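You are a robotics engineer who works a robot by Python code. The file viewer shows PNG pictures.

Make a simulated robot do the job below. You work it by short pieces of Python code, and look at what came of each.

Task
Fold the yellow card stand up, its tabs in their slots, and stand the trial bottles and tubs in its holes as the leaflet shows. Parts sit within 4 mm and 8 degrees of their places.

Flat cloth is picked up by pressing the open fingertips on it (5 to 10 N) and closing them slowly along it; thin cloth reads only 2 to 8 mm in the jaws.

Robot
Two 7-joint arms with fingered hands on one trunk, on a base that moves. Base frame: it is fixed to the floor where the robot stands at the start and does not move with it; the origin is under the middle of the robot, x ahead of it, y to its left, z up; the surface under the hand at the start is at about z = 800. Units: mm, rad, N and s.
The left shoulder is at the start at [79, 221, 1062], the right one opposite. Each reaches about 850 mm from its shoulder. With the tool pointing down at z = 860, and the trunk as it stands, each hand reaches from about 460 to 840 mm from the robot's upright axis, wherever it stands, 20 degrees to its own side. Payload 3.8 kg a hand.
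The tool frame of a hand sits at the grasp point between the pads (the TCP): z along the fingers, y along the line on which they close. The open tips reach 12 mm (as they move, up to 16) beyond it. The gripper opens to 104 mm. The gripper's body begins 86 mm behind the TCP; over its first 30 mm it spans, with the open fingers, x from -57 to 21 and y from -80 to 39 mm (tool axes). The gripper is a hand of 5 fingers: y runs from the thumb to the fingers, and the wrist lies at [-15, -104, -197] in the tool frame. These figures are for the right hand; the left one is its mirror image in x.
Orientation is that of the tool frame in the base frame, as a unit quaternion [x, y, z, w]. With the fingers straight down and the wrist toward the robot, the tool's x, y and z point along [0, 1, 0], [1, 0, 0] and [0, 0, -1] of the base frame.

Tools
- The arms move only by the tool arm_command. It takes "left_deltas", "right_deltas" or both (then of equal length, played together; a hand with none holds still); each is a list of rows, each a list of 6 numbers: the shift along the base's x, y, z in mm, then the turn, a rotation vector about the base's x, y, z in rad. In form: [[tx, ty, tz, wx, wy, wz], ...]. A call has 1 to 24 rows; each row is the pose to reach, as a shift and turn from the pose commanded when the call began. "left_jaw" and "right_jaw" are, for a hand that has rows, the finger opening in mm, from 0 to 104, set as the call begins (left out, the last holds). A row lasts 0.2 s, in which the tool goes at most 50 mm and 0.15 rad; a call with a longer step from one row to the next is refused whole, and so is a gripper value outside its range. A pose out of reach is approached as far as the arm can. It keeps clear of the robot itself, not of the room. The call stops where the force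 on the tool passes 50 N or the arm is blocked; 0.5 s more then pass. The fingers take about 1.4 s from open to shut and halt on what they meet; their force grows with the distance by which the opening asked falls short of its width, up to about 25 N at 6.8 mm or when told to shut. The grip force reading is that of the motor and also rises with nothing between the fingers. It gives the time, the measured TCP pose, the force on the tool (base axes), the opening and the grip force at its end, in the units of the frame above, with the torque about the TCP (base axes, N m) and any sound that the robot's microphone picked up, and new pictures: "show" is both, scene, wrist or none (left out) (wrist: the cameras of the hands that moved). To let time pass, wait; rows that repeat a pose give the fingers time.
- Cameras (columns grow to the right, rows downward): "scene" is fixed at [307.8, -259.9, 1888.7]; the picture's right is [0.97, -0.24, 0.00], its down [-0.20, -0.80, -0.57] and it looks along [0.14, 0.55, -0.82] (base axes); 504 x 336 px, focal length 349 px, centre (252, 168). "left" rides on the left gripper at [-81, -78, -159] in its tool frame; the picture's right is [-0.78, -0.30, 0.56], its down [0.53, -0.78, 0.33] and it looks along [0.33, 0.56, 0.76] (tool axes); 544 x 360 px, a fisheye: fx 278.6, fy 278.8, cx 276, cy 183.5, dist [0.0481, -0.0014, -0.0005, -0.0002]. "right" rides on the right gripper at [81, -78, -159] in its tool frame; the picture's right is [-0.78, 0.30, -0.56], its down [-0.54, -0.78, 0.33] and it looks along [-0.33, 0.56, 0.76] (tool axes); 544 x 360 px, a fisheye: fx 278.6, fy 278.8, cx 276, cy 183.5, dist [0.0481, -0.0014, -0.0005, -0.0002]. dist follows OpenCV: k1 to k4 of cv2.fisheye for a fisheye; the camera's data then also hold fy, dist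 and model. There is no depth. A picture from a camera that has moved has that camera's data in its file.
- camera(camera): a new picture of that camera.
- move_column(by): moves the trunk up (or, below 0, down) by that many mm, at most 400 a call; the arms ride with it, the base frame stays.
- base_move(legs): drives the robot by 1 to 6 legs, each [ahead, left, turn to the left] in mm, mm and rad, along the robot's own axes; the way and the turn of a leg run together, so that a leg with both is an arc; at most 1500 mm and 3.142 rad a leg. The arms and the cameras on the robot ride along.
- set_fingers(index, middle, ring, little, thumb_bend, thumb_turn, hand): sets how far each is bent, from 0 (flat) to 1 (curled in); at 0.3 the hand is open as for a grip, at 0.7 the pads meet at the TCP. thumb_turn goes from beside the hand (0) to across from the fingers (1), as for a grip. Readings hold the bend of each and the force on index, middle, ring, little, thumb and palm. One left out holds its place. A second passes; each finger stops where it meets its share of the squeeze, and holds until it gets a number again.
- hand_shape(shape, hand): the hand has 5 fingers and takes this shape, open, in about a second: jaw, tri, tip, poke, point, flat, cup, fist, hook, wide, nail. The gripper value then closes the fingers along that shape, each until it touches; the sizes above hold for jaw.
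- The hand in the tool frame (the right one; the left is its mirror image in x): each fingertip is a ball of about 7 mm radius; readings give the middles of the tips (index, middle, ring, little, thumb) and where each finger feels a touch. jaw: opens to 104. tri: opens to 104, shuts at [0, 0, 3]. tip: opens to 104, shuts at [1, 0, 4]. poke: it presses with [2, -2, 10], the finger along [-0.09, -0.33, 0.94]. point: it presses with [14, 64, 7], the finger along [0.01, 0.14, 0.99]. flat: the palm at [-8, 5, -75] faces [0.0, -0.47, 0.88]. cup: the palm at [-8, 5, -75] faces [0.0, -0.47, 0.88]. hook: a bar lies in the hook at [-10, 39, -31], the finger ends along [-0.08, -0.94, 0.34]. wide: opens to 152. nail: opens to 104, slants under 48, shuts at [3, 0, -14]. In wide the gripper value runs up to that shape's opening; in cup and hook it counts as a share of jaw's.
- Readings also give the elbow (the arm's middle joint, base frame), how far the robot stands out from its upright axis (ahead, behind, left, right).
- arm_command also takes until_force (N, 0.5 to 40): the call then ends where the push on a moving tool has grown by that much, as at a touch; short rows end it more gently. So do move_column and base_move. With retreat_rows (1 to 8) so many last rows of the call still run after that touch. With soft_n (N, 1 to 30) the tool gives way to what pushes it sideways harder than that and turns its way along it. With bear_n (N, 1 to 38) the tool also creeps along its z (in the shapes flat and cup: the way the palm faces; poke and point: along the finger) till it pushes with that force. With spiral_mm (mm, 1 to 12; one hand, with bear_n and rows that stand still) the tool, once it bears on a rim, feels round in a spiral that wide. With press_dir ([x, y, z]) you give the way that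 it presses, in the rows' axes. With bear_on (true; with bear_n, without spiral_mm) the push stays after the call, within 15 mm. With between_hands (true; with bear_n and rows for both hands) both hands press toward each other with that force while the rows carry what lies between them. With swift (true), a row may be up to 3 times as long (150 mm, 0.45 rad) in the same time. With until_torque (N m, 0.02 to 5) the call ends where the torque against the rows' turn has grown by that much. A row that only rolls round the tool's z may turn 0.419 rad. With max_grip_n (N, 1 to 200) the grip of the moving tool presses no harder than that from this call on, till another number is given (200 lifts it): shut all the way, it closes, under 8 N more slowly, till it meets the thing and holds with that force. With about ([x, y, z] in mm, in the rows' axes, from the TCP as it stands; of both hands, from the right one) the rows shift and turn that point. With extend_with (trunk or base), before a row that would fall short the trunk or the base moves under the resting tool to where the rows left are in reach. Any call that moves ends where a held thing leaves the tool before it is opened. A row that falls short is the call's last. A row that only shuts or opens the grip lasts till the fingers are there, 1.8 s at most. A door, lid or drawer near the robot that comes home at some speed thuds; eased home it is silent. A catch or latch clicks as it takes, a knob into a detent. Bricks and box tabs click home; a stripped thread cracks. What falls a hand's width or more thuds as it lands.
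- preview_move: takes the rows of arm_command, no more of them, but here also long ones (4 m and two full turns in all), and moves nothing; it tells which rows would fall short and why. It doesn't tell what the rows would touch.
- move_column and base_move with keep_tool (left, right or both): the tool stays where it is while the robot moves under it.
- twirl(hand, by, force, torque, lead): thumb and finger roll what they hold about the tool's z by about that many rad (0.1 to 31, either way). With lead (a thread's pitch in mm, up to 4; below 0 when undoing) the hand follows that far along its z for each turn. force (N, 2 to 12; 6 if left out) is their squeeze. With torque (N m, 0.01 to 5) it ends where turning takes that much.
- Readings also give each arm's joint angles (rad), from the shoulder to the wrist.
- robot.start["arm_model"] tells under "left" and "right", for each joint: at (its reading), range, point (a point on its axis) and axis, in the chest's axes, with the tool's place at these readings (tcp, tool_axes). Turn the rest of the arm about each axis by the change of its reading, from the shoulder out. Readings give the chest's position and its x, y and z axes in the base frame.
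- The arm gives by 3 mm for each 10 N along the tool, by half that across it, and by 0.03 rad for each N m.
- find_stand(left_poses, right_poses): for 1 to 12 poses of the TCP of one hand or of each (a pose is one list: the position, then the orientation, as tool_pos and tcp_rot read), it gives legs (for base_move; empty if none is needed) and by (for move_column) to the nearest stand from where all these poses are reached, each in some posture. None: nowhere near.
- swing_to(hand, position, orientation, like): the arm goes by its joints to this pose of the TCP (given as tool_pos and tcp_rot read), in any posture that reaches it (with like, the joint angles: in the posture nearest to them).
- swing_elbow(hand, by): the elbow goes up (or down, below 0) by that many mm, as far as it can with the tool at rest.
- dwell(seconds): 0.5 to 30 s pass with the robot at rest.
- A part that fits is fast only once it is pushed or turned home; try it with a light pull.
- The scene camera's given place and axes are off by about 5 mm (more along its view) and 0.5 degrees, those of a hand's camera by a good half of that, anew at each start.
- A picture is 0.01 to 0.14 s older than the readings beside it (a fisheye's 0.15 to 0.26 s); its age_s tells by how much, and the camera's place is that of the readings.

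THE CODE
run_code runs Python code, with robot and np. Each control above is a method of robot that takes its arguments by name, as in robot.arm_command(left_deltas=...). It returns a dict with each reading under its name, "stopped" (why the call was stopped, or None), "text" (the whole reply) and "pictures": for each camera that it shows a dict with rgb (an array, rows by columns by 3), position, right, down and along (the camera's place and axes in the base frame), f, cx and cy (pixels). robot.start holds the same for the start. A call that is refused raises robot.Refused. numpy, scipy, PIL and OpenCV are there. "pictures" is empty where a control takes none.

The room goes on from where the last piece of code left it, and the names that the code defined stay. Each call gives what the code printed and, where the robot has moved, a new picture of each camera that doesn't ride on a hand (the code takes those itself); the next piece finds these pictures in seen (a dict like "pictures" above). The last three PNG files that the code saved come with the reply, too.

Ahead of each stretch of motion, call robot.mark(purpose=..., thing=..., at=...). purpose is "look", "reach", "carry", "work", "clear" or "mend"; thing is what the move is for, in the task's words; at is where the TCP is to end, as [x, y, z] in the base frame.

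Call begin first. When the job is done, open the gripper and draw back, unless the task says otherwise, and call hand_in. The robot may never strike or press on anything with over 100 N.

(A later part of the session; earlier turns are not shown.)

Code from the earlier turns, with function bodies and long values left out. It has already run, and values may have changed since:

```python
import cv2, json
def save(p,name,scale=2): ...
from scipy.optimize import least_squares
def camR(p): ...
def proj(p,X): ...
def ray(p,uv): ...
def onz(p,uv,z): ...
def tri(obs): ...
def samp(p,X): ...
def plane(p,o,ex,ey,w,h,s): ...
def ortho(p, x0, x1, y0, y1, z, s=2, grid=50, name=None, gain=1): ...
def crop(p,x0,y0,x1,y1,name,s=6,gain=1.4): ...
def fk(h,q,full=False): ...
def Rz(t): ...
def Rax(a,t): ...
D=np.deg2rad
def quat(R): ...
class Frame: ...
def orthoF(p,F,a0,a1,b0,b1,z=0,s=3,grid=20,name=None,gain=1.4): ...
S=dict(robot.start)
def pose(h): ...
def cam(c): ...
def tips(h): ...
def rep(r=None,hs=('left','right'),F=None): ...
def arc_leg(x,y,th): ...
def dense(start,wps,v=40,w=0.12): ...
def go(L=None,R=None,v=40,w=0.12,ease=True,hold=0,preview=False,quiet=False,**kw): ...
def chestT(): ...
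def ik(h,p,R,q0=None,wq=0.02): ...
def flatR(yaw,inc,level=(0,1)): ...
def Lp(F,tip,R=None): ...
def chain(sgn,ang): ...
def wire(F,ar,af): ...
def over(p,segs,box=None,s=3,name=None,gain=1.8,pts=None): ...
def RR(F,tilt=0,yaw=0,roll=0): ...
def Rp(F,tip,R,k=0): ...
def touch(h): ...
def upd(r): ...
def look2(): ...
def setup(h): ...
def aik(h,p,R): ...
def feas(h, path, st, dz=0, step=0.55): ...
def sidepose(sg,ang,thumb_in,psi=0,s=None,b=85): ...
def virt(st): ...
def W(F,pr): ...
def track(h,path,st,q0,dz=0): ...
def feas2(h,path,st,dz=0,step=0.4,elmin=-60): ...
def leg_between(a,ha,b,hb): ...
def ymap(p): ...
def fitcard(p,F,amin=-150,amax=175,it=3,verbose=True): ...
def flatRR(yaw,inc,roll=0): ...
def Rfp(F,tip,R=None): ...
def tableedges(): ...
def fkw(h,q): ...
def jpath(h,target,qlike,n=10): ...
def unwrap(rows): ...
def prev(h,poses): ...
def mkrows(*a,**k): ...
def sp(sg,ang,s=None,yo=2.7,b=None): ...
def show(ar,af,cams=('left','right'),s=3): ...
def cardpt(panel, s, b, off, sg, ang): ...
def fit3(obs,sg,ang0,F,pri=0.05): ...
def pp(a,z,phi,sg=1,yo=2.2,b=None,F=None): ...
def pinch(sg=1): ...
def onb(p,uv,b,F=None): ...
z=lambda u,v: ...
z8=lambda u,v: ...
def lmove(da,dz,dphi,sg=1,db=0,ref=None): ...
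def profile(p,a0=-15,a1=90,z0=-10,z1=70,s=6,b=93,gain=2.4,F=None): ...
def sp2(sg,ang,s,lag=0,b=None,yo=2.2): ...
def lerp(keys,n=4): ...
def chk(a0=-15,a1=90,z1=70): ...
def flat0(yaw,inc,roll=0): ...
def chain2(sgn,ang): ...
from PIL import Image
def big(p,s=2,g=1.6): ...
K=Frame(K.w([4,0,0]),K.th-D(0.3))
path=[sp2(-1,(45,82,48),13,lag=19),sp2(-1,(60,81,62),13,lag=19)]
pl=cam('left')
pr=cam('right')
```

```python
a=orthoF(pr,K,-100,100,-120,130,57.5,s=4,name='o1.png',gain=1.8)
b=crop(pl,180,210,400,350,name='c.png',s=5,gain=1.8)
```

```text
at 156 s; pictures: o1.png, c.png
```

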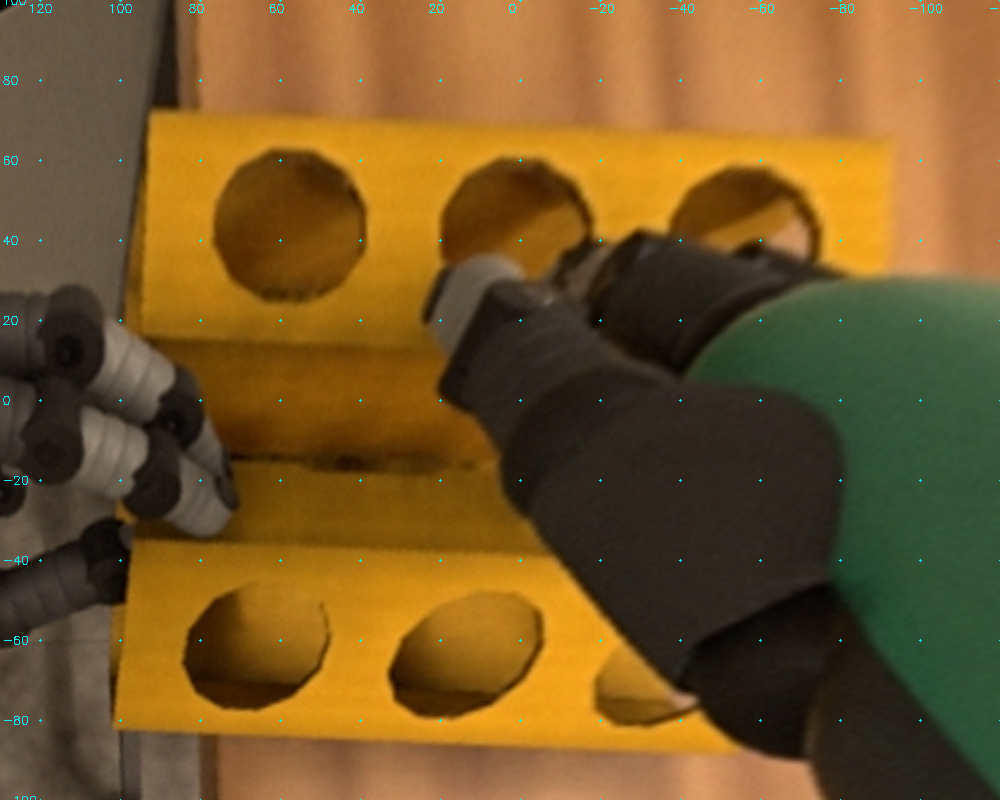

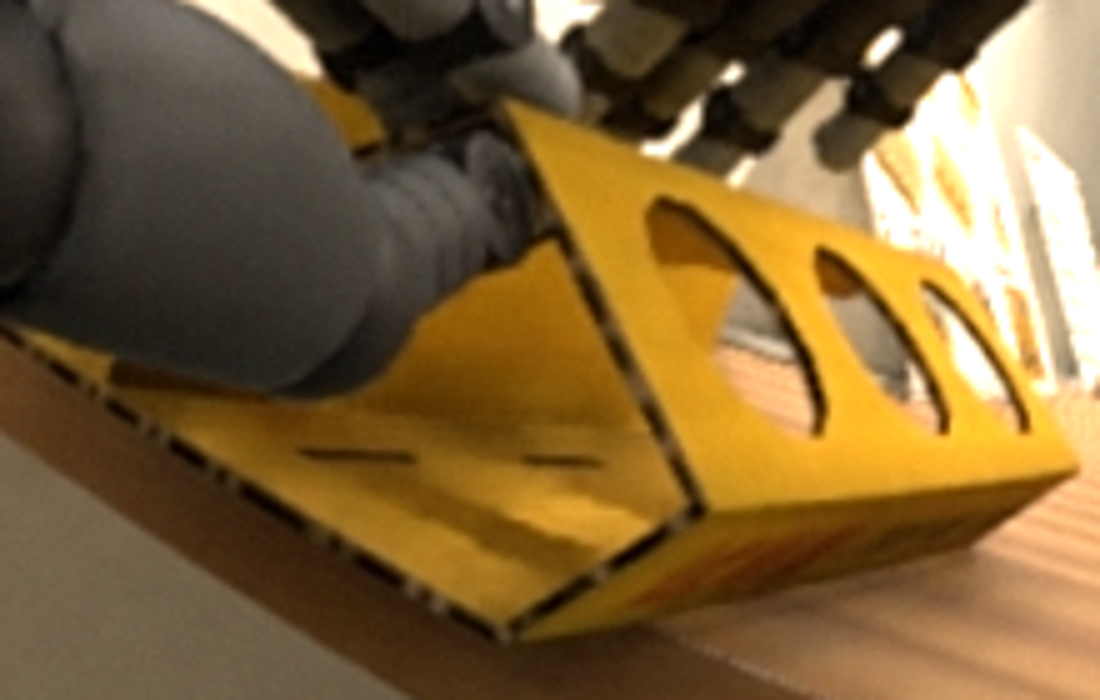

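```python
def outer(ang):
    c=chain2(-1,ang); out=[]
    t=np.cumsum([0]+list(D(np.array(ang,float))))
    N=[np.array([-np.sin(x),-np.cos(x)]) for x in t]   # outward normals of base, wall, top, flap
    for i in range(3):
        n=N[i]+N[i+1]; n/=np.linalg.norm(n); out.append(c[i]+1.3*n)
    return out,c
def fitfront(p,obs,ang0,F0,w3=0.05):
    def model(x):
        F=Frame(F0.w([x[0],x[1],x[2]]),F0.th+D(x[3])); o,c=outer(x[4:7])
        pts={}
        for i in range(3):
            pts['H%dL'%(i+1)]=[o[i][0],93.5,o[i][1]]; pts['H%dR'%(i+1)]=[o[i][0],-93.5,o[i][1]]
        for n,b in (('L',59.3),('M',0),('R',-59.3)):
            pts['s%s0'%n]=[-10.5,b+13.5,1.8]; pts['s%s1'%n]=[-10.5,b-13.5,1.8]
            pts['t%s0'%n]=[c[4,0],b+12.5,c[4,1]]; pts['t%s1'%n]=[c[4,0],b-12.5,c[4,1]]
        pts['FL']=[c[3,0],90.3,c[3,1]]; pts['FR']=[c[3,0],-90.3,c[3,1]]
        return F,pts
    def res(x):
        F,pts=model(x)
        return np.r_[np.concatenate([proj(p,F.w(pts[k]))-np.array(v) for k,v in obs.items()]),w3*(x[6]-ang0[2]),0.02*x[:3]]
    s=least_squares(res,np.r_[0,0,0,0,ang0]); F,pts=model(s.x)
    print('off',s.x[:3].round(1),'yaw %.1f'%s.x[3],'ang',s.x[4:].round(1),'res',s.fun[:-4].round(1))
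    return F,s.x[4:]
obs={'H1L':(282,338.4),'H2L':(321.6,312.4),'H3L':(280.6,229.6),'H2R':(395.6,303.6),'H1R':(374,319.2),'sL0':(240,300.4),'sL1':(262.6,302.2),'sM0':(285,301.8),'sM1':(300.6,303)}
F1,an=fitfront(pl,obs,(50,85,65),K)
print(chain2(-1,an).round(1)); p,R=pose('left'); print(F1.l(p+R@[0,-2.2,3])); print([F1.l(t).round(1).tolist() for t in tips('left')])
over(pl,wire(F1,(90,90,90),an),box=(160,190,420,360),s=4,name='c.png');
```

```text
off [ 5.5  3.1 -1.5] yaw -2.7 ang [53.1 86.4 70.8] res [-0.7  0.7 -0.1 -0.7  0.7  0.9  0.7 -1.   0.7 -0.6  0.5  0.6 -0.  -0.4 -0.6  0.4 -1.  -0.7]
[[-67.    1. ]
 [-84.8  24.7]
 [-42.8  60.7]
 [-18.6  46.5]
 [-16.   45. ]]
[-34.3  77.9  58.7]
[[-38.1, 77.3, 66.2], [-23.6, 77.4, 56.7], [-19.7, 147.7, 40.5], [-12.3, 152.1, 31.1], [-39.0, 79.2, 52.8]]
at 156 s; pictures: c.png
```

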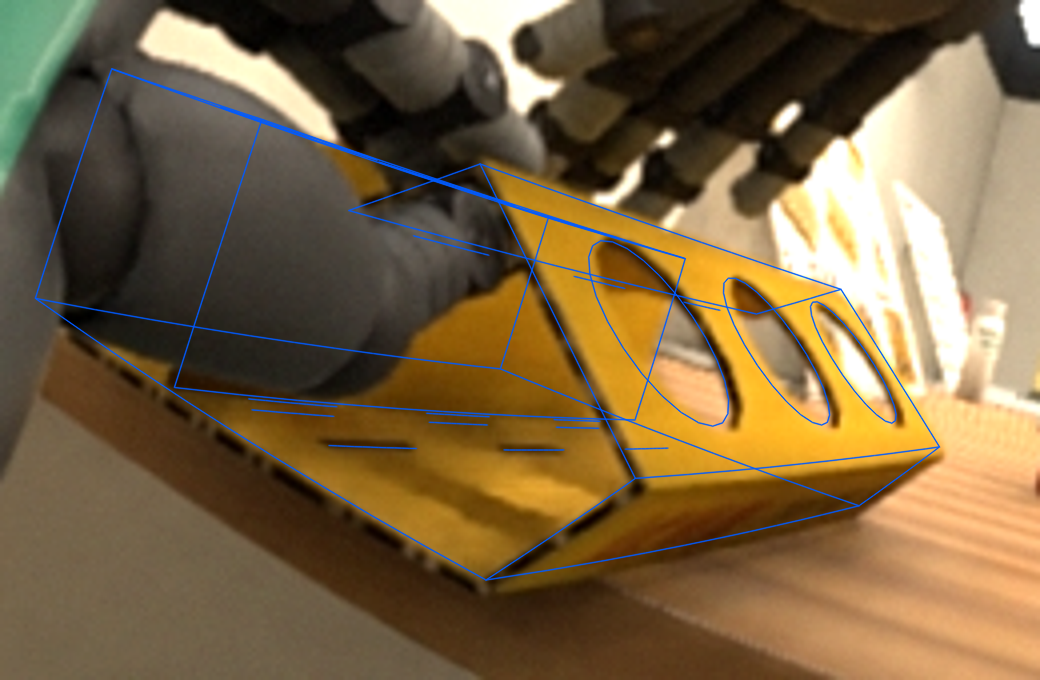

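```python
p,R=pose('left')
im=crop(pr,50,30,240,200,name='c.png',s=5,gain=1.8)
print(np.round(S['left_fingertips'],1))
print(proj(pr,tips('left')).round(1))
# view of the plane x=+11 (middle finger) and x=-6 (index) in the tool frame
ims=[]
for x in (11,-6):
    im=plane(pr,p+R@[x,70,-90]+K.R@[-4,0,0],R@[0,0,1],R@[0,-1,0],110,110,5); im=np.clip(im*1.8,0,255).astype(np.uint8)
    for z in range(-80,20,10):
        for y in range(-30,70,10): cv2.drawMarker(im,((z+90)*5,(70-y)*5),(0,255,255),cv2.MARKER_CROSS,4,1)
        cv2.putText(im,str(z),((z+90)*5-10,12),0,0.4,(0,255,255),1)
    for y in range(-30,70,10): cv2.putText(im,str(y),(2,(70-y)*5+4),0,0.4,(0,255,255),1)
    ims.append(im)
Image.fromarray(np.hstack(ims)).save('f.png')
```

```text
[[ -7.8   0.8   3.5]
 [  9.3   3.5   3.9]
 [ 24.8  -3.8 -66.2]
 [ 36.7  -5.7 -70.4]
 [  0.5  -9.7   1.5]]
[[199.6 148.3]
 [199.8 133.7]
 [100.2 109.5]
 [ 98.4 105.2]
 [191.1 155.8]]
at 156 s; pictures: c.png, f.png
```

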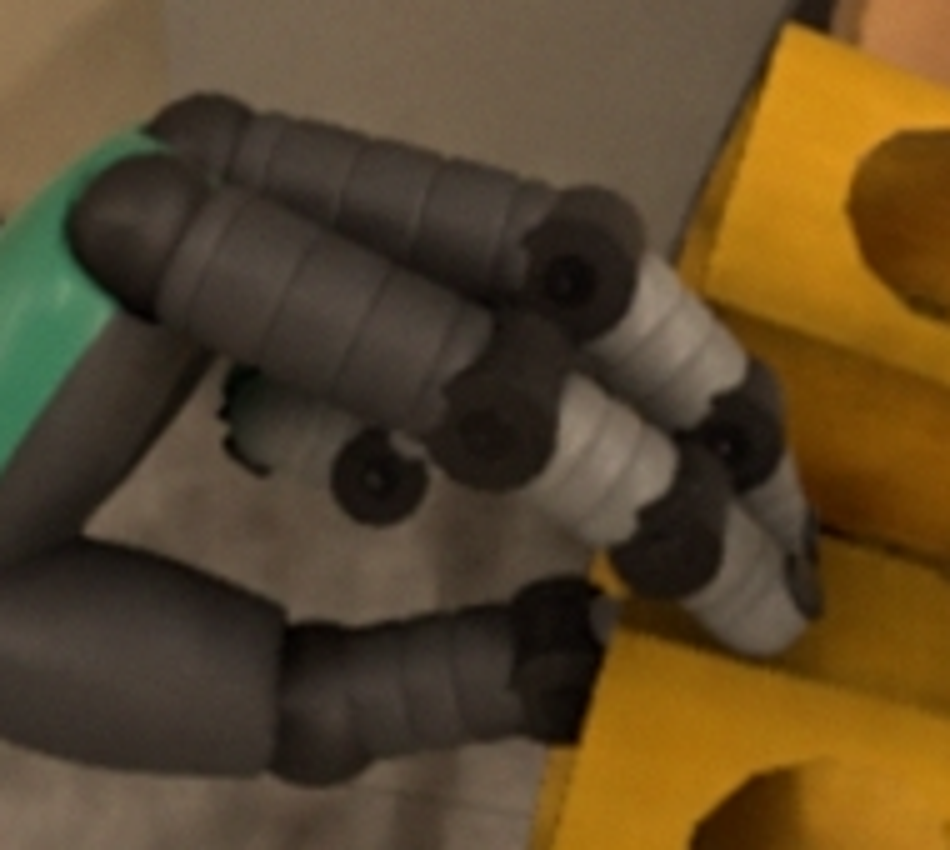

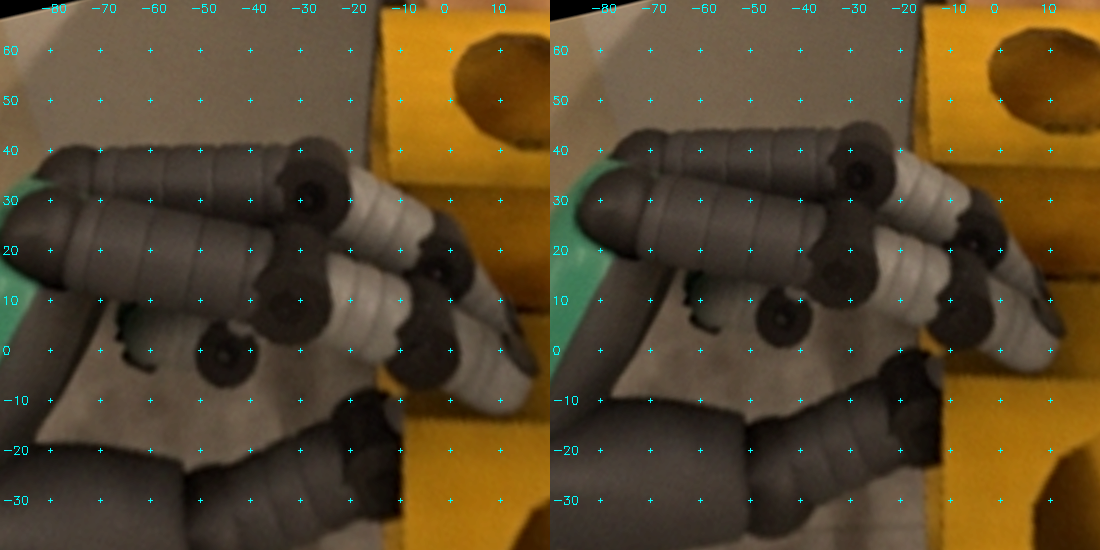

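```python
p,R=pose('left')
a=crop(pl,160,170,330,310,s=5,gain=3.0,name='c1.png')
b=crop(pr,50,30,240,200,s=5,gain=3.0,name='c2.png')
print(proj(pl,tips('left')).round(1))
print((pr['position']-p)@R, (pl['position']-p)@R)
```

```text
[[291.2 228.1]
 [271.4 236.3]
 [181.  235.9]
 [163.  246.5]
 [284.9 246.5]]
[-165.1   71.5  -30.1] [ -80.4  -78.5 -158.1]
at 156 s; pictures: c1.png, c2.png
```

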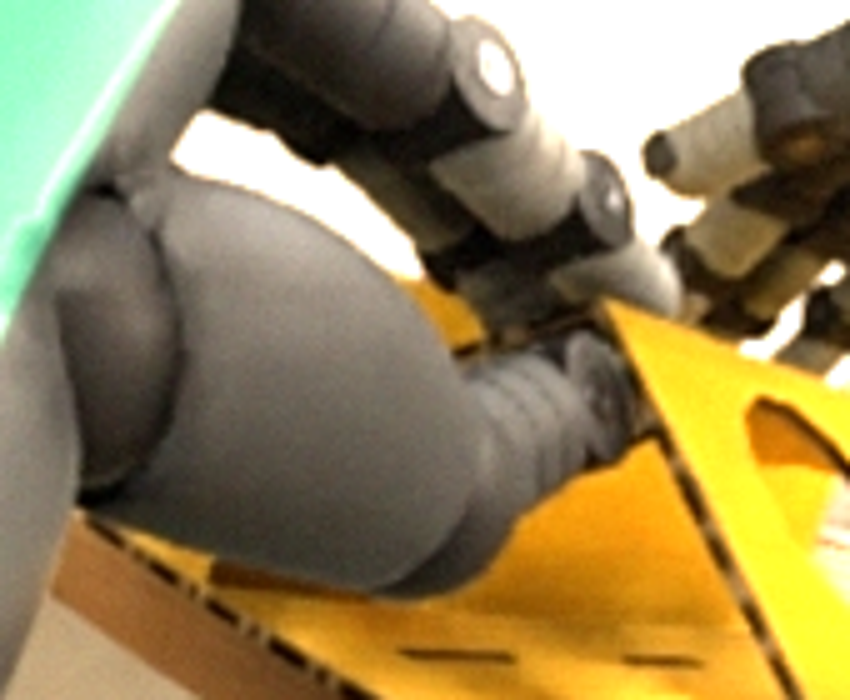

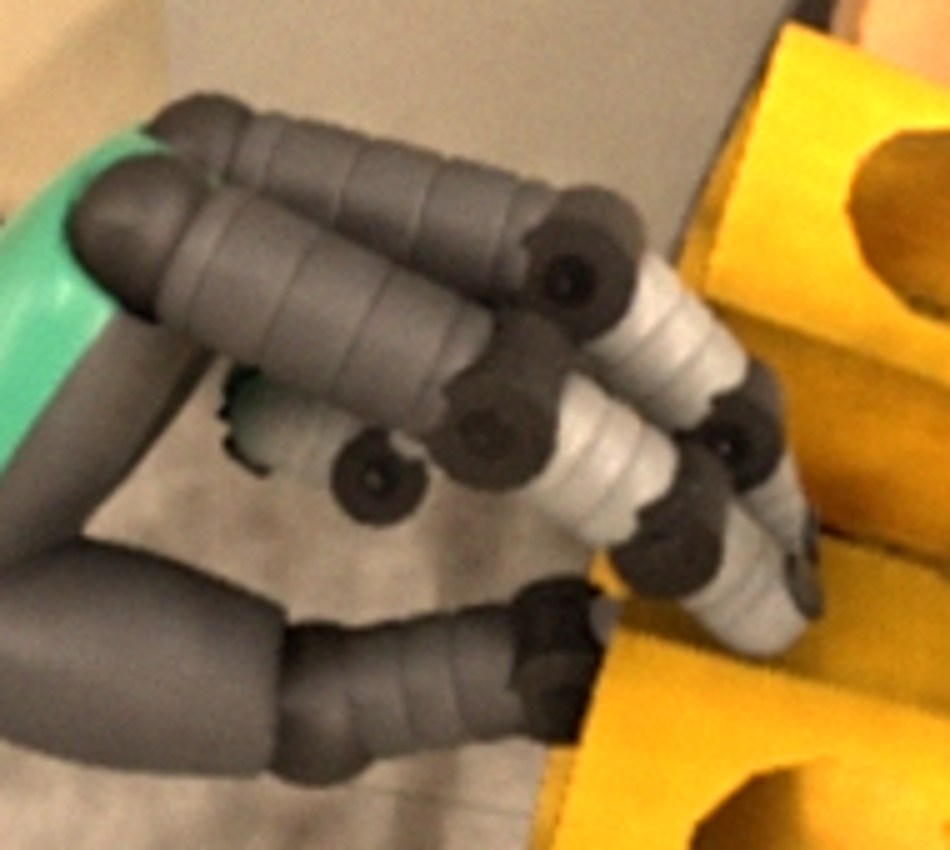

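```python
bias=np.array([3.4,4.1])
for n,ul,ur in (('iPIP',(258.4,184.4),(146.4,116.4)),('iDIP',(281.2,209.6),(182.4,139)),('tIP',(280.6,247),(162,167)),('tMCP',(246,273),(114,173))):
    X,e=tri([(pl,np.array(ul)),(pr,np.array(ur)-bias)]); print(n,((X-p)@R).round(1),e)
print(S['left_bend'],S['right_bend'])
```

```text
iPIP [-15.6  17.2 -35.5] [[0.9, 0.7], [-0.6, -1.1]]
iDIP [-12.9   8.3 -12. ] [[0.3, 0.2], [-0.1, -0.4]]
tIP [ -6.4 -16.8 -18.3] [[-0.5, -0.3], [0.2, 0.5]]
tMCP [  1.1 -33.4 -48.4] [[-0.3, -0.2], [0.1, 0.3]]
[0.71, 0.71, 1.0, 1.0, 0.68, 1.0] [0.0, 0.0, 0.0, 0.0, 0.71, 0.0]
at 156 s; pictures: none, as the robot has not moved
```

```python
def onx(pic,uv,x):
    o=(pic['position']-p)@R; d=ray(pic,np.array(uv,float))@R; return o+d*(x-o[0])/d[0]
mP=onx(pr,np.array([163.4,85.6])-bias,1.8); mD=onx(pr,np.array([195.4,118])-bias,3.0); print(mP,mD)
mP[0]=9.6; mD[0]=9.4
CH={'index':([[-7.8,.8,3.5],[-7.3,8.4,-12],[-7.5,17.2,-35.5]],[7,7.5,8.5]),'middle':([[9.3,3.5,3.9],mD,mP],[7,7.5,8.5]),'thumb':([[.5,-9.7,1.5],[.7,-16.8,-18.3],[1,-33.4,-48.4]],[7,8,10.5])}
PC=np.array([.5,-3.0,2.5])   # pinch centre in tool frame
def hpose(F,ang,s,lag,psi,b):
    c=chain2(-1,ang); d=(c[3]-c[2])/28; q=c[2]+d*s
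    _,R_=pp(0,0,sum(ang)+lag,sg=-1,F=Frame(np.zeros(3),0))
    R_=Rax(np.array([-d[0],0,-d[1]]),D(psi))@R_
    return F.w(np.array([q[0],b,q[1]])-R_@PC),F.R@R_
def pdist(X,A,B,w):
    e=(B-A); L=np.linalg.norm(e); e/=L; u=(X[:,[0,2]]-A)@e; n=(X[:,[0,2]]-A)@[-e[1],e[0]]
    ww=w[0]+(w[1]-w[0])*np.clip(u/L,0,1)
    dv=np.c_[np.maximum(0,np.maximum(-u,u-L)),np.maximum(0,abs(n)-1.25),np.maximum(0,abs(X[:,1])-ww)]
    return np.linalg.norm(dv,axis=1)
def clear(F,po,ang,CH=CH):
    c=chain2(-1,ang); panels={'rear':(np.array([12.2,56.]),np.array([12.2,2.5]),(93.5,90.3)),'base':(np.array([-67,1.25]),np.array([67,1.25]),(93.5,93.5)),'wall':(c[0],c[1],(93.5,93.5)),'top':(c[1],c[2],(93.5,93.5)),'flap':(c[2],c[3],(93.5,90.3))}
    out=''
    for n,(J,rr) in CH.items():
        J=np.array(J,float); X=np.vstack([np.linspace(J[i],J[i+1],15) for i in range(len(J)-1)]); rad=np.concatenate([np.linspace(rr[i],rr[i+1],15) for i in range(len(J)-1)])
        X=F.l(po[0]+X@po[1].T)
        out+=' | '+n+' '+' '.join('%s %.1f'%(k,(pdist(X,A.copy(),B.copy(),w)-rad).min()) for k,(A,B,w) in panels.items() if (pdist(X,A.copy(),B.copy(),w)-rad).min()<6)
    return out
print('now',clear(F1,(p,R),(53.1,86.4,66)))
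for psi in (0,15,20,25,30):
    for lag in (5,15):
        po=hpose(F1,(90,90,90),11,lag,psi,78.5); print(psi,lag,np.round(F1.R.T@po[1][:,2],2),clear(F1,po,(90,90,90)))
```

```text
[  1.8  31.4 -30.9] [ 3.  17.3 -6.3]
now  | index top 0.2 flap -1.3 | middle flap -3.6 | thumb top -0.1 flap -2.8
0 5 [ 0. -1.  0.]  | index rear 2.8 top -2.1 flap -3.7 | middle rear -6.4 base -1.6 flap -2.5 | thumb top 1.2 flap -1.6
0 15 [ 0. -1.  0.]  | index rear 2.0 top -0.6 flap -2.4 | middle rear -4.5 base -5.4 flap -4.2 | thumb top -0.9 flap -1.8
15 5 [ 0.3 -1.   0. ]  | index top -2.0 flap -3.6 | middle rear -1.2 base -1.1 flap -2.4 | thumb top 0.9 flap -1.5
15 15 [ 0.3 -1.   0. ]  | index top -0.5 flap -2.4 | middle rear 0.7 base -4.5 flap -4.0 | thumb top -1.4 flap -1.7
20 5 [ 0.3 -0.9  0. ]  | index top -2.1 flap -3.7 | middle rear 0.3 base -0.9 flap -2.4 | thumb top 0.6 flap -1.6
20 15 [ 0.3 -0.9  0. ]  | index top -0.6 flap -2.4 | middle rear 2.1 base -4.3 flap -4.0 | thumb top -1.9 flap -1.8
25 5 [ 0.4 -0.9  0. ]  | index top -2.1 flap -3.9 | middle rear 2.1 base -0.8 flap -2.5 | thumb top 0.3 flap -1.8
25 15 [ 0.4 -0.9  0. ]  | index top -0.7 flap -2.9 | middle rear 3.7 base -4.1 flap -4.0 | thumb top -2.5 flap -2.0
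30 5 [ 0.5 -0.9  0. ]  | index top -3.0 flap -5.2 | middle rear 3.9 base -0.7 flap -2.6 | thumb wall 3.0 top -0.2 flap -2.0
30 15 [ 0.5 -0.9  0. ]  | index top -1.1 flap -4.1 | middle rear 5.3 base -3.9 flap -4.1 | thumb wall 3.6 top -3.3 flap -2.1
at 156 s; pictures: none, as the robot has not moved
```

```python
K=F1; KL=K; C=K
pc=K.l(p+R@PC); c=chain2(-1,(53.1,86.4,67)); d=(c[3]-c[2])/28; print(pc,(pc[[0,2]]-c[2])@d,(pc[[0,2]]-c[2])@[-d[1],d[0]])
keys=[((60,85,72),16,12),((70,85,78),15,22),((80,83,88),13,23),((88,82,95),11,23),((90,90,90),10,23)]
poses=[hpose(K,a_,9.5,lg,ps_,78.3) for a_,lg,ps_ in keys]
for (a_,_,_),po in zip(keys,poses): print(a_,K.l(po[0]+po[1]@PC),chain2(-1,a_)[4].round(1),clear(K,po,a_))
r=go(L=poses,v=25,w=0.12,preview=True)
```

```text
[-34.5  78.4  57.8] 8.70381329922899 1.0952341990981354
(60, 85, 72) [-29.   78.3  52.7] [-11.8  39.8]  | index top -0.5 flap -2.2 | middle flap -4.2 | thumb top 1.0 flap -1.7
(70, 85, 78) [-21.3  78.3  44.7] [-8.4 27.5]  | index top -0.8 flap -2.5 | middle flap -4.0 | thumb top 0.7 flap -1.9
(80, 83, 88) [-16.2  78.3  37.4] [-9.2 17.1]  | index top -1.3 flap -2.7 | middle rear 3.2 flap -3.7 | thumb top -2.4 flap -1.8
(88, 82, 95) [-12.7  78.3  30.8] [-10.9   9.4]  | index top -1.8 flap -3.0 | middle rear 2.0 flap -3.4 | thumb top -4.7 flap -1.8
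(90, 90, 90) [-11.7  78.3  21.2] [-11.7  -0.3]  | index top -1.8 flap -3.1 | middle rear 2.0 base -1.1 flap -3.2 | thumb top -2.4 flap -1.8
11 every row is in reach
left fingertips at the last pose, as now bent (base frame): [[253.0, 1008.0, 827.0], [254.0, 1007.0, 809.0], [199.0, 1052.0, 795.0], [194.0, 1054.0, 784.0], [243.0, 1000.0, 820.0]]
at 156 s; pictures: scene
```

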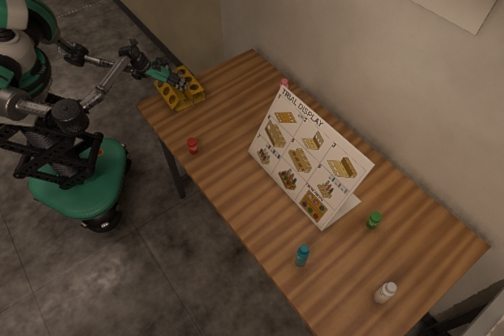

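```python
path=poses[:2]
robot.mark(purpose='work',thing='front wing of the card stand',at=path[-1][0].tolist())
r=go(L=path,v=20,w=0.08,hold=1,until_force=8)
def st():
    p,R=pose('left'); print('PC',K.l(p+R@PC),'F',np.array(S['left_contact_force'])@K.R,'M',(np.array(S['left_moment'])@K.R).round(2).tolist(),'ff',S['left_finger forces'])
    t=K.l(tips('left')); print('tips',t[[0,1,4]].round(1).tolist(),'touch',touch('left'))
    d=t[1]-t[0]; print('index-middle line phi %.1f'%(np.rad2deg(np.arctan2(d[2],-d[0]))%360))
    print('R F',np.array(S['right_contact_force'])@K.R,S['right_finger forces'],touch('right'))
st()
pl=cam('left'); pr=cam('right')
Image.fromarray(big(pl)).save('l.png'); Image.fromarray(big(pr)).save('r.png'); over(pl,wire(K,(90,90,90),(70,85,78)),box=(180,170,440,360),s=4,name='c.png');
```

```text
t 158.4 stopped: None | ["left joints allow a turn about the tool's z of: [4.887, -0.349]"]
left pos [-19.9  81.   45.2] y [0.87, 0.36, 0.34] z [0.3, -0.93, 0.22] F [-4.6  4.7 -2.3] w 0.0 ff [4.2, 21.1, 0.1, 0.0, 31.0, 0.1] q [0.15, -0.0, -0.18, 1.69, 0.28, 0.38, 1.1]
PC [-21.5  77.5  44.3] F [-4.6  4.7 -2.3] M [0.11, -0.22, -0.05] ff [4.2, 21.1, 0.1, 0.0, 31.0, 0.1]
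tips [[-18.3, 78.9, 54.2], [-10.5, 77.5, 39.1], [-26.1, 75.6, 42.1]] touch [[-24.4, 79.7, 51.3], [-14.5, 77.9, 38.2], None, None, [-22.7, 75.0, 44.3]]
index-middle line phi 242.7
R F [ 2.  -0.9 27.2] [0.1, 27.4, 0.0, 0.1, 0.1, 0.0] [None, [21.5, -32.6, 59.9], None, None, None]
at 158 s; pictures: scene, l.png, r.png, c.png
```

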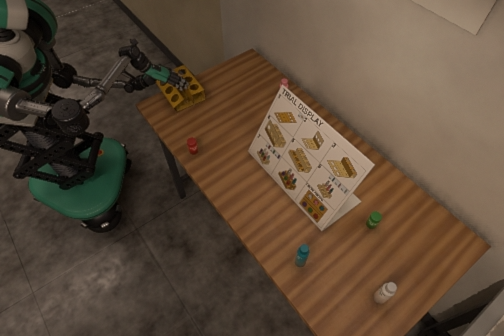

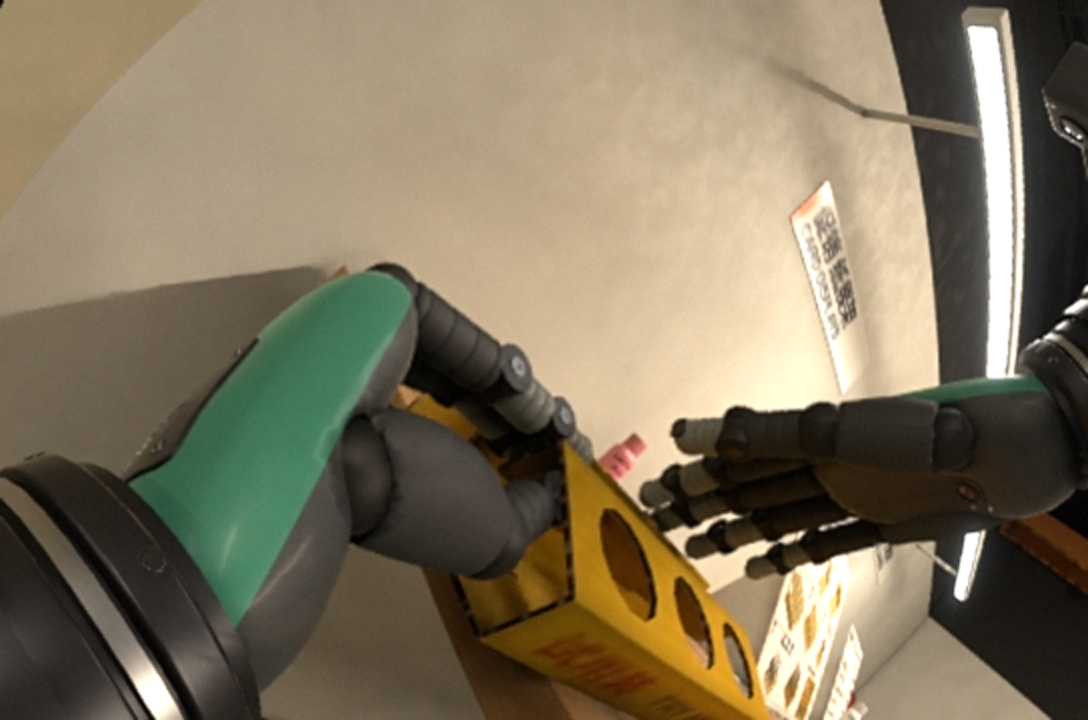

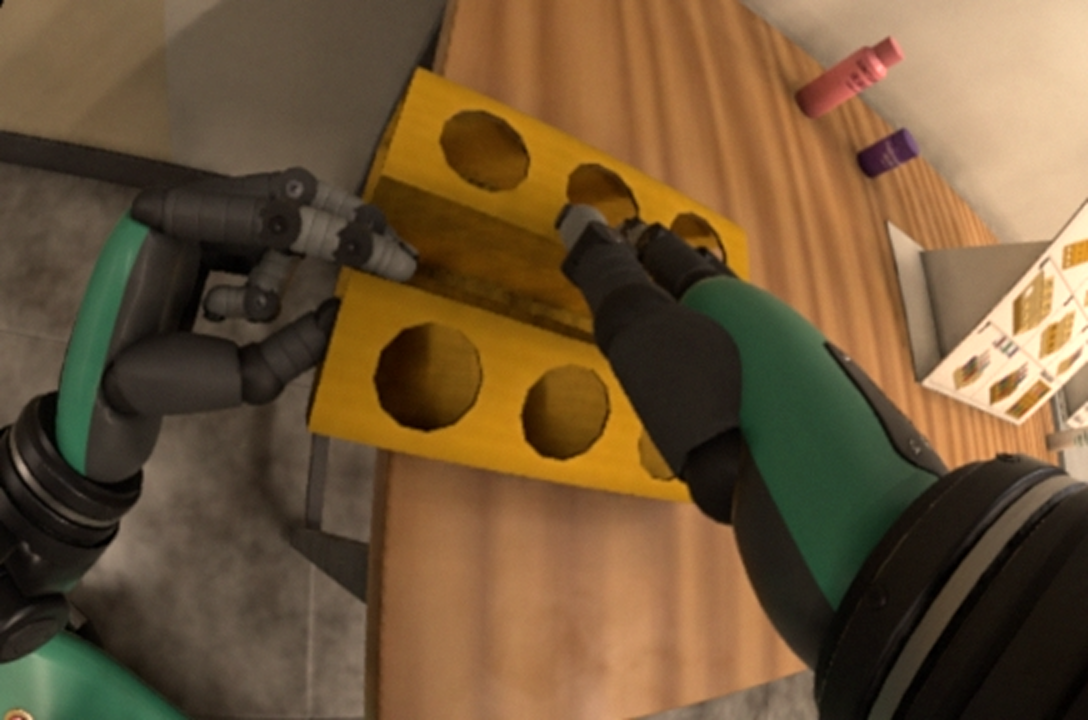

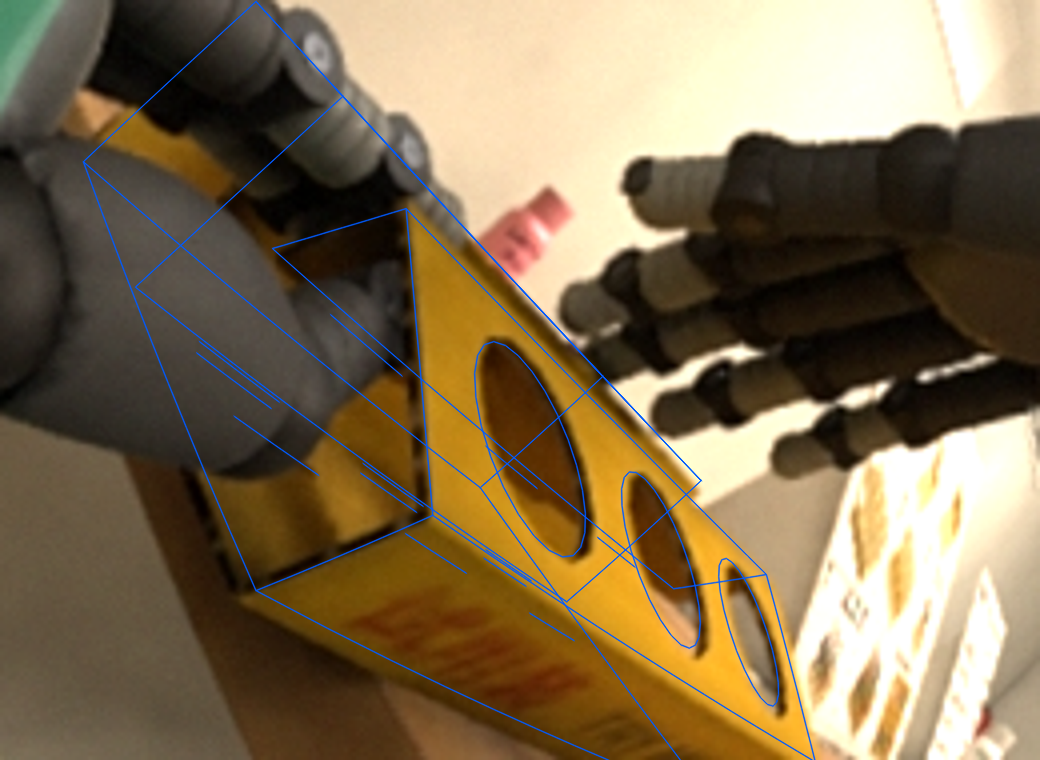

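```python
crop(pl,220,200,400,360,s=6,gain=3.2,name='c1.png')
crop(pr,140,80,360,260,s=5,gain=2.6,name='c2.png')
```

```text
at 158 s; pictures: c1.png, c2.png
```

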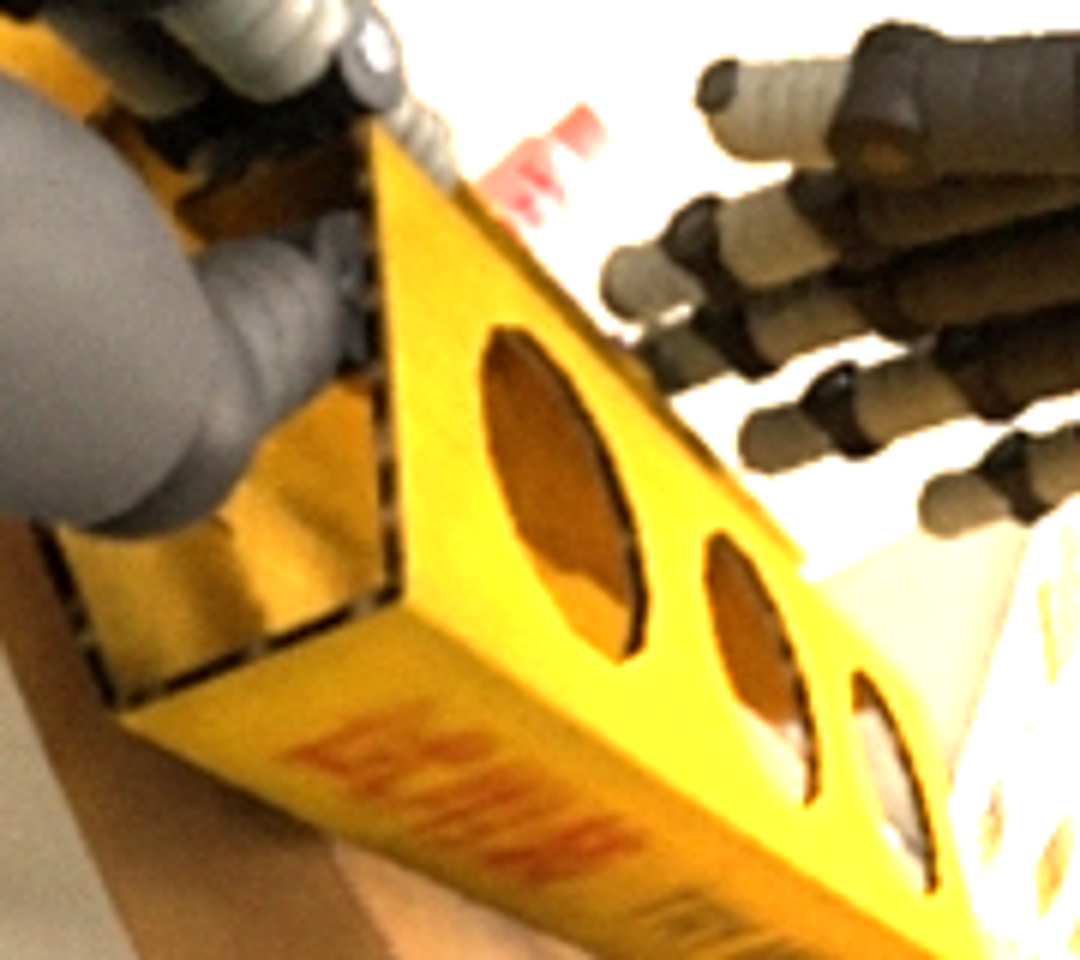

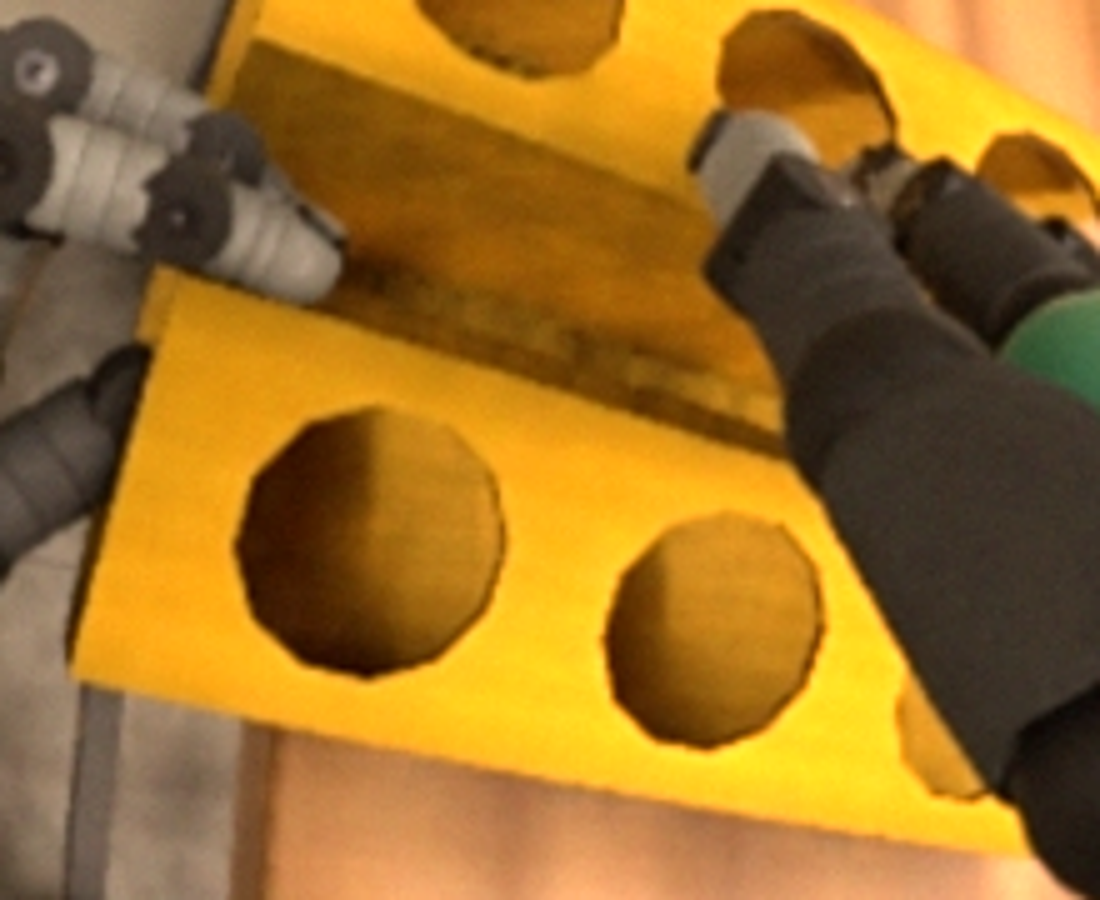

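```python
def fitfront(p,obs,ang0,F0,w3=0.02,wp=0.05):
    def model(x):
        F=Frame(F0.w([x[0],x[1],x[2]]),F0.th+D(x[3])); o,c=outer(x[4:7])
        pts={}
        for i in range(3):
            pts['H%dL'%(i+1)]=[o[i][0],93.5,o[i][1]]; pts['H%dR'%(i+1)]=[o[i][0],-93.5,o[i][1]]
        e=(c[2]-c[1])/55.3; m=(c[1]+c[2])/2+1.25*np.array([-e[1],e[0]])
        for n,b,bh in (('L',59.3,57.5),('M',0,0),('R',-59.3,-57.5)):
            pts['s%s0'%n]=[-10.5,b+13.5,1.8]; pts['s%s1'%n]=[-10.5,b-13.5,1.8]
            pts['t%s0'%n]=[c[4,0],b+12.5,c[4,1]]; pts['t%s1'%n]=[c[4,0],b-12.5,c[4,1]]
            pts['h'+n]=[m[0],bh,m[1]]; pts['r'+n]=[39.6,bh,57.5]
        pts['FL']=[c[3,0],90.3,c[3,1]]; pts['FR']=[c[3,0],-90.3,c[3,1]]
        pts['RFR']=[11.3,-93.5,57.2]; pts['RFL']=[11.3,93.5,57.2]; pts['RBL']=[68,93.5,57.2]; pts['RBR']=[68,-93.5,57.2]; pts['BBL']=[68,93.5,.5]; pts['RfL']=[11.3,90.3,2.5]
        return F,pts
    def res(x):
        F,pts=model(x)
        return np.r_[np.concatenate([proj(p,F.w(pts[k]))-np.array(v) for k,v in obs.items()]),w3*(x[6]-ang0[2]),wp*x[:3]]
    s=least_squares(res,np.r_[0,0,0,0,ang0]); F,pts=model(s.x)
    print('off',s.x[:3].round(1),'yaw %.1f'%s.x[3],'ang',s.x[4:].round(1),'sum %.1f'%s.x[4:].sum(),'tip',chain2(-1,s.x[4:])[4].round(1),'res',s.fun[:-4].round(1).tolist())
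    return F,s.x[4:]
obs={'H1L':(239.3,320.3),'H2L':(288,300.7),'H3L':(282.3,219.7),'FL':(249.3,234.7),'tM0':(312.5,295.3),'hL':(314.2,282),'hM':(347,311.3),'hR':(368.8,330.3),'RFR':(354.2,292.5)}
F2,an=fitfront(pl,obs,(70,85,78),K)
p,R=pose('left'); pc=F2.l(p+R@PC); c=chain2(-1,an); d=(c[3]-c[2])/28; print(pc,(pc[[0,2]]-c[2])@d,(pc[[0,2]]-c[2])@[-d[1],d[0]]); print(clear(F2,(p,R),an))
def c5(u,v): return (140+u/5,80+v/5)
obr={'H2L':c5(72,680),'H3L':c5(178,275),'hL':c5(372,542),'hM':c5(715,630),'RFL':c5(253,36),'rL':(242.5,75),'RBL':(208.5,34),'RBR':(373.5,115.5)}
F3,an3=fitfront(pr,obr,(70,85,78),K)
```

```text
off [-2.3  1.8 -0.2] yaw -1.1 ang [69.  82.7 95.3] sum 247.0 tip [-16.8  26.4] res [-1.5, -0.1, -1.9, -0.3, 2.4, -1.0, 2.2, 6.5, -8.0, -5.3, 1.4, -0.2, 1.9, -0.3, 2.4, -0.2, 2.2, -0.3]
[-20.8  75.3  44.5] 12.79962285422426 3.480681761558292
 | index top 0.9 flap -0.9 | middle rear 5.3 flap 1.8 | thumb top 2.8 flap -5.2
off [-3.1 -1.5  1. ] yaw -0.3 ang [73.4 87.3 61.9] sum 222.6 tip [-0.5 26.8] res [-0.2, 0.4, 0.3, -0.4, -0.3, 0.0, -0.1, -0.1, 0.1, 0.3, 0.4, 0.3, 0.1, -0.4, -0.4, -0.2]
at 158 s; pictures: none, as the robot has not moved
```

```python
obs['tM1']=obs.pop('tM0')
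F2,an=fitfront(pl,obs,(70,85,78),K)
p,R=pose('left'); pc=F2.l(p+R@PC); c=chain2(-1,an); d=(c[3]-c[2])/28; print(pc,(pc[[0,2]]-c[2])@d,(pc[[0,2]]-c[2])@[-d[1],d[0]]); print(clear(F2,(p,R),an))
over(pl,wire(F2,(90,90,90),an),box=(220,200,400,360),s=6,name='c.png',gain=3);
```

```text
off [-1.5  1.9 -0.1] yaw -0.5 ang [69.3 85.4 79.7] sum 234.4 tip [-9.5 27.2] res [-0.4, 0.4, -0.7, 0.0, -0.9, 0.9, -0.1, 1.0, -0.2, 0.2, 0.1, -0.5, 0.4, -0.9, 1.4, -1.3, 1.8, -1.0]
[-20.7  75.4  44.4] 10.500014408086637 0.8267579017170928
 | index top -0.1 flap -1.9 | middle rear 5.1 flap -2.9 | thumb top 1.5 flap -2.7
at 158 s; pictures: c.png
```

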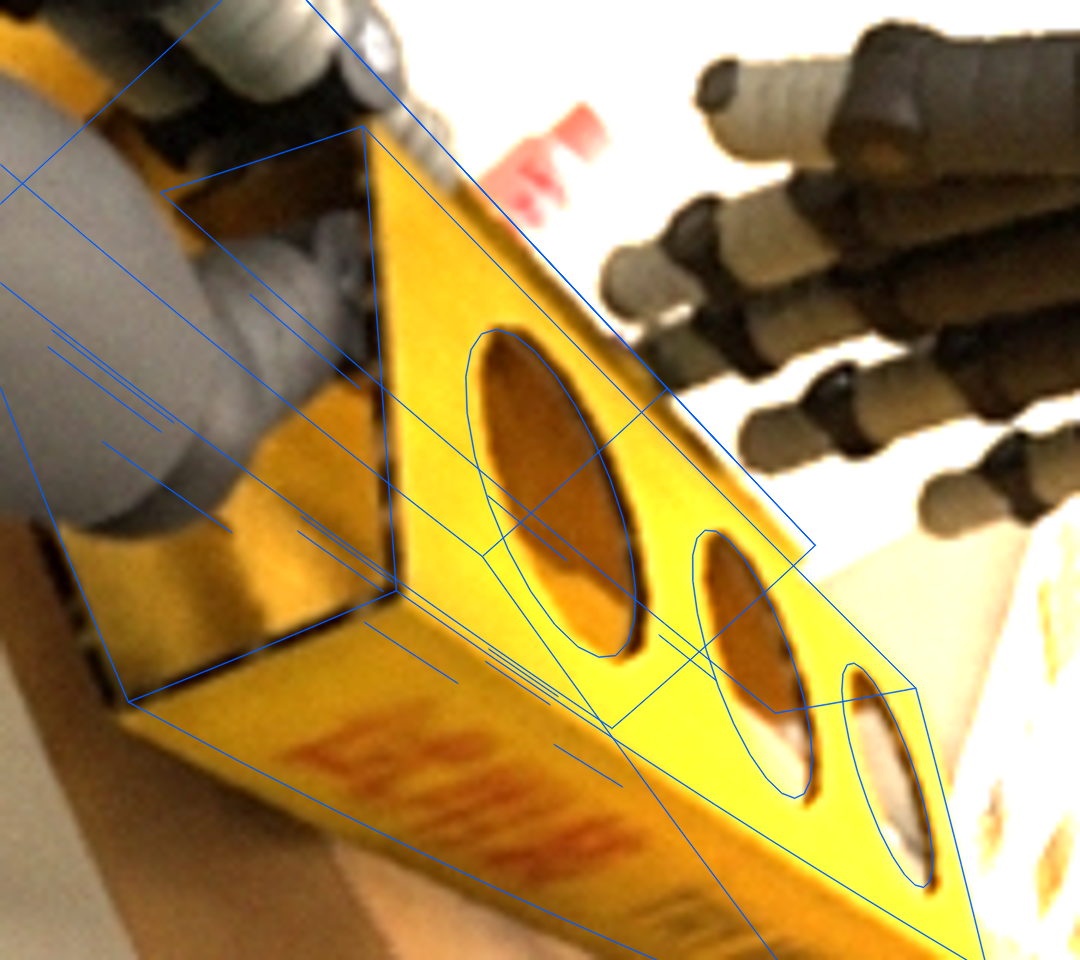

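```python
K=F2; KL=K; C=K
keys=[((78,85,84),14,22),((86,85,89),14,22)]
path=[hpose(K,a_,10.5,lg,ps_,75.6) for a_,lg,ps_ in keys]
for (a_,_,_),po in zip(keys,path): print(a_,K.l(po[0]+po[1]@PC),chain2(-1,a_)[4].round(1),clear(K,po,a_))
robot.mark(purpose='work',thing='front wing of the card stand',at=path[-1][0].tolist())
r=go(L=path,v=15,w=0.08,hold=1,until_force=6)
st()
pl=cam('left'); pr=cam('right')
crop(pl,220,190,400,360,s=6,gain=3.0,name='c1.png')
crop(pr,120,30,380,260,s=4,gain=2.6,name='c2.png')
over(pl,wire(K,(90,90,90),keys[-1][0]),box=(220,190,400,360),s=6,name='c.png',gain=3);
```

```text
(78, 85, 84) [-16.2  75.6  36.6] [-8.2 17.7]  | index top -0.8 flap -2.6 | middle rear 1.9 flap -3.9 | thumb top -0.5 flap -1.8
(86, 85, 89) [-12.6  75.6  28.9] [-9.1  8.7]  | index top -0.9 flap -2.6 | middle rear 0.7 flap -3.9 | thumb top -2.7 flap -1.8
t 161.2 stopped: None | ["left joints allow a turn about the tool's z of: [0.175, -0.524]"]
left pos [-10.5  79.2  30.7] y [0.93, 0.36, -0.08] z [0.37, -0.93, 0.07] F [-4.2  5.6 -4.3] w 0.0 ff [4.0, 21.3, 0.0, 0.0, 37.7, 0.0] q [0.19, 0.26, -0.39, 1.9, 2.16, 0.47, -0.3]
PC [-12.4  75.8  30.6] F [-4.2  5.6 -4.3] M [-0.07, -0.35, -0.13] ff [4.0, 21.3, 0.0, 0.0, 37.7, 0.0]
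tips [[-5.1, 77.1, 38.0], [-4.8, 75.8, 21.0], [-17.4, 73.9, 30.6]] touch [[-10.9, 76.6, 39.7], [-9.4, 75.4, 21.3], None, None, [-13.1, 75.5, 30.5]]
index-middle line phi 269.1
R F [ 0.2 -0.3 27.6] [0.0, 27.5, 0.0, 0.0, 0.1, 0.0] [None, [23.7, -34.2, 60.7], None, None, None]
at 161 s; pictures: scene, c1.png, c2.png, c.png
```

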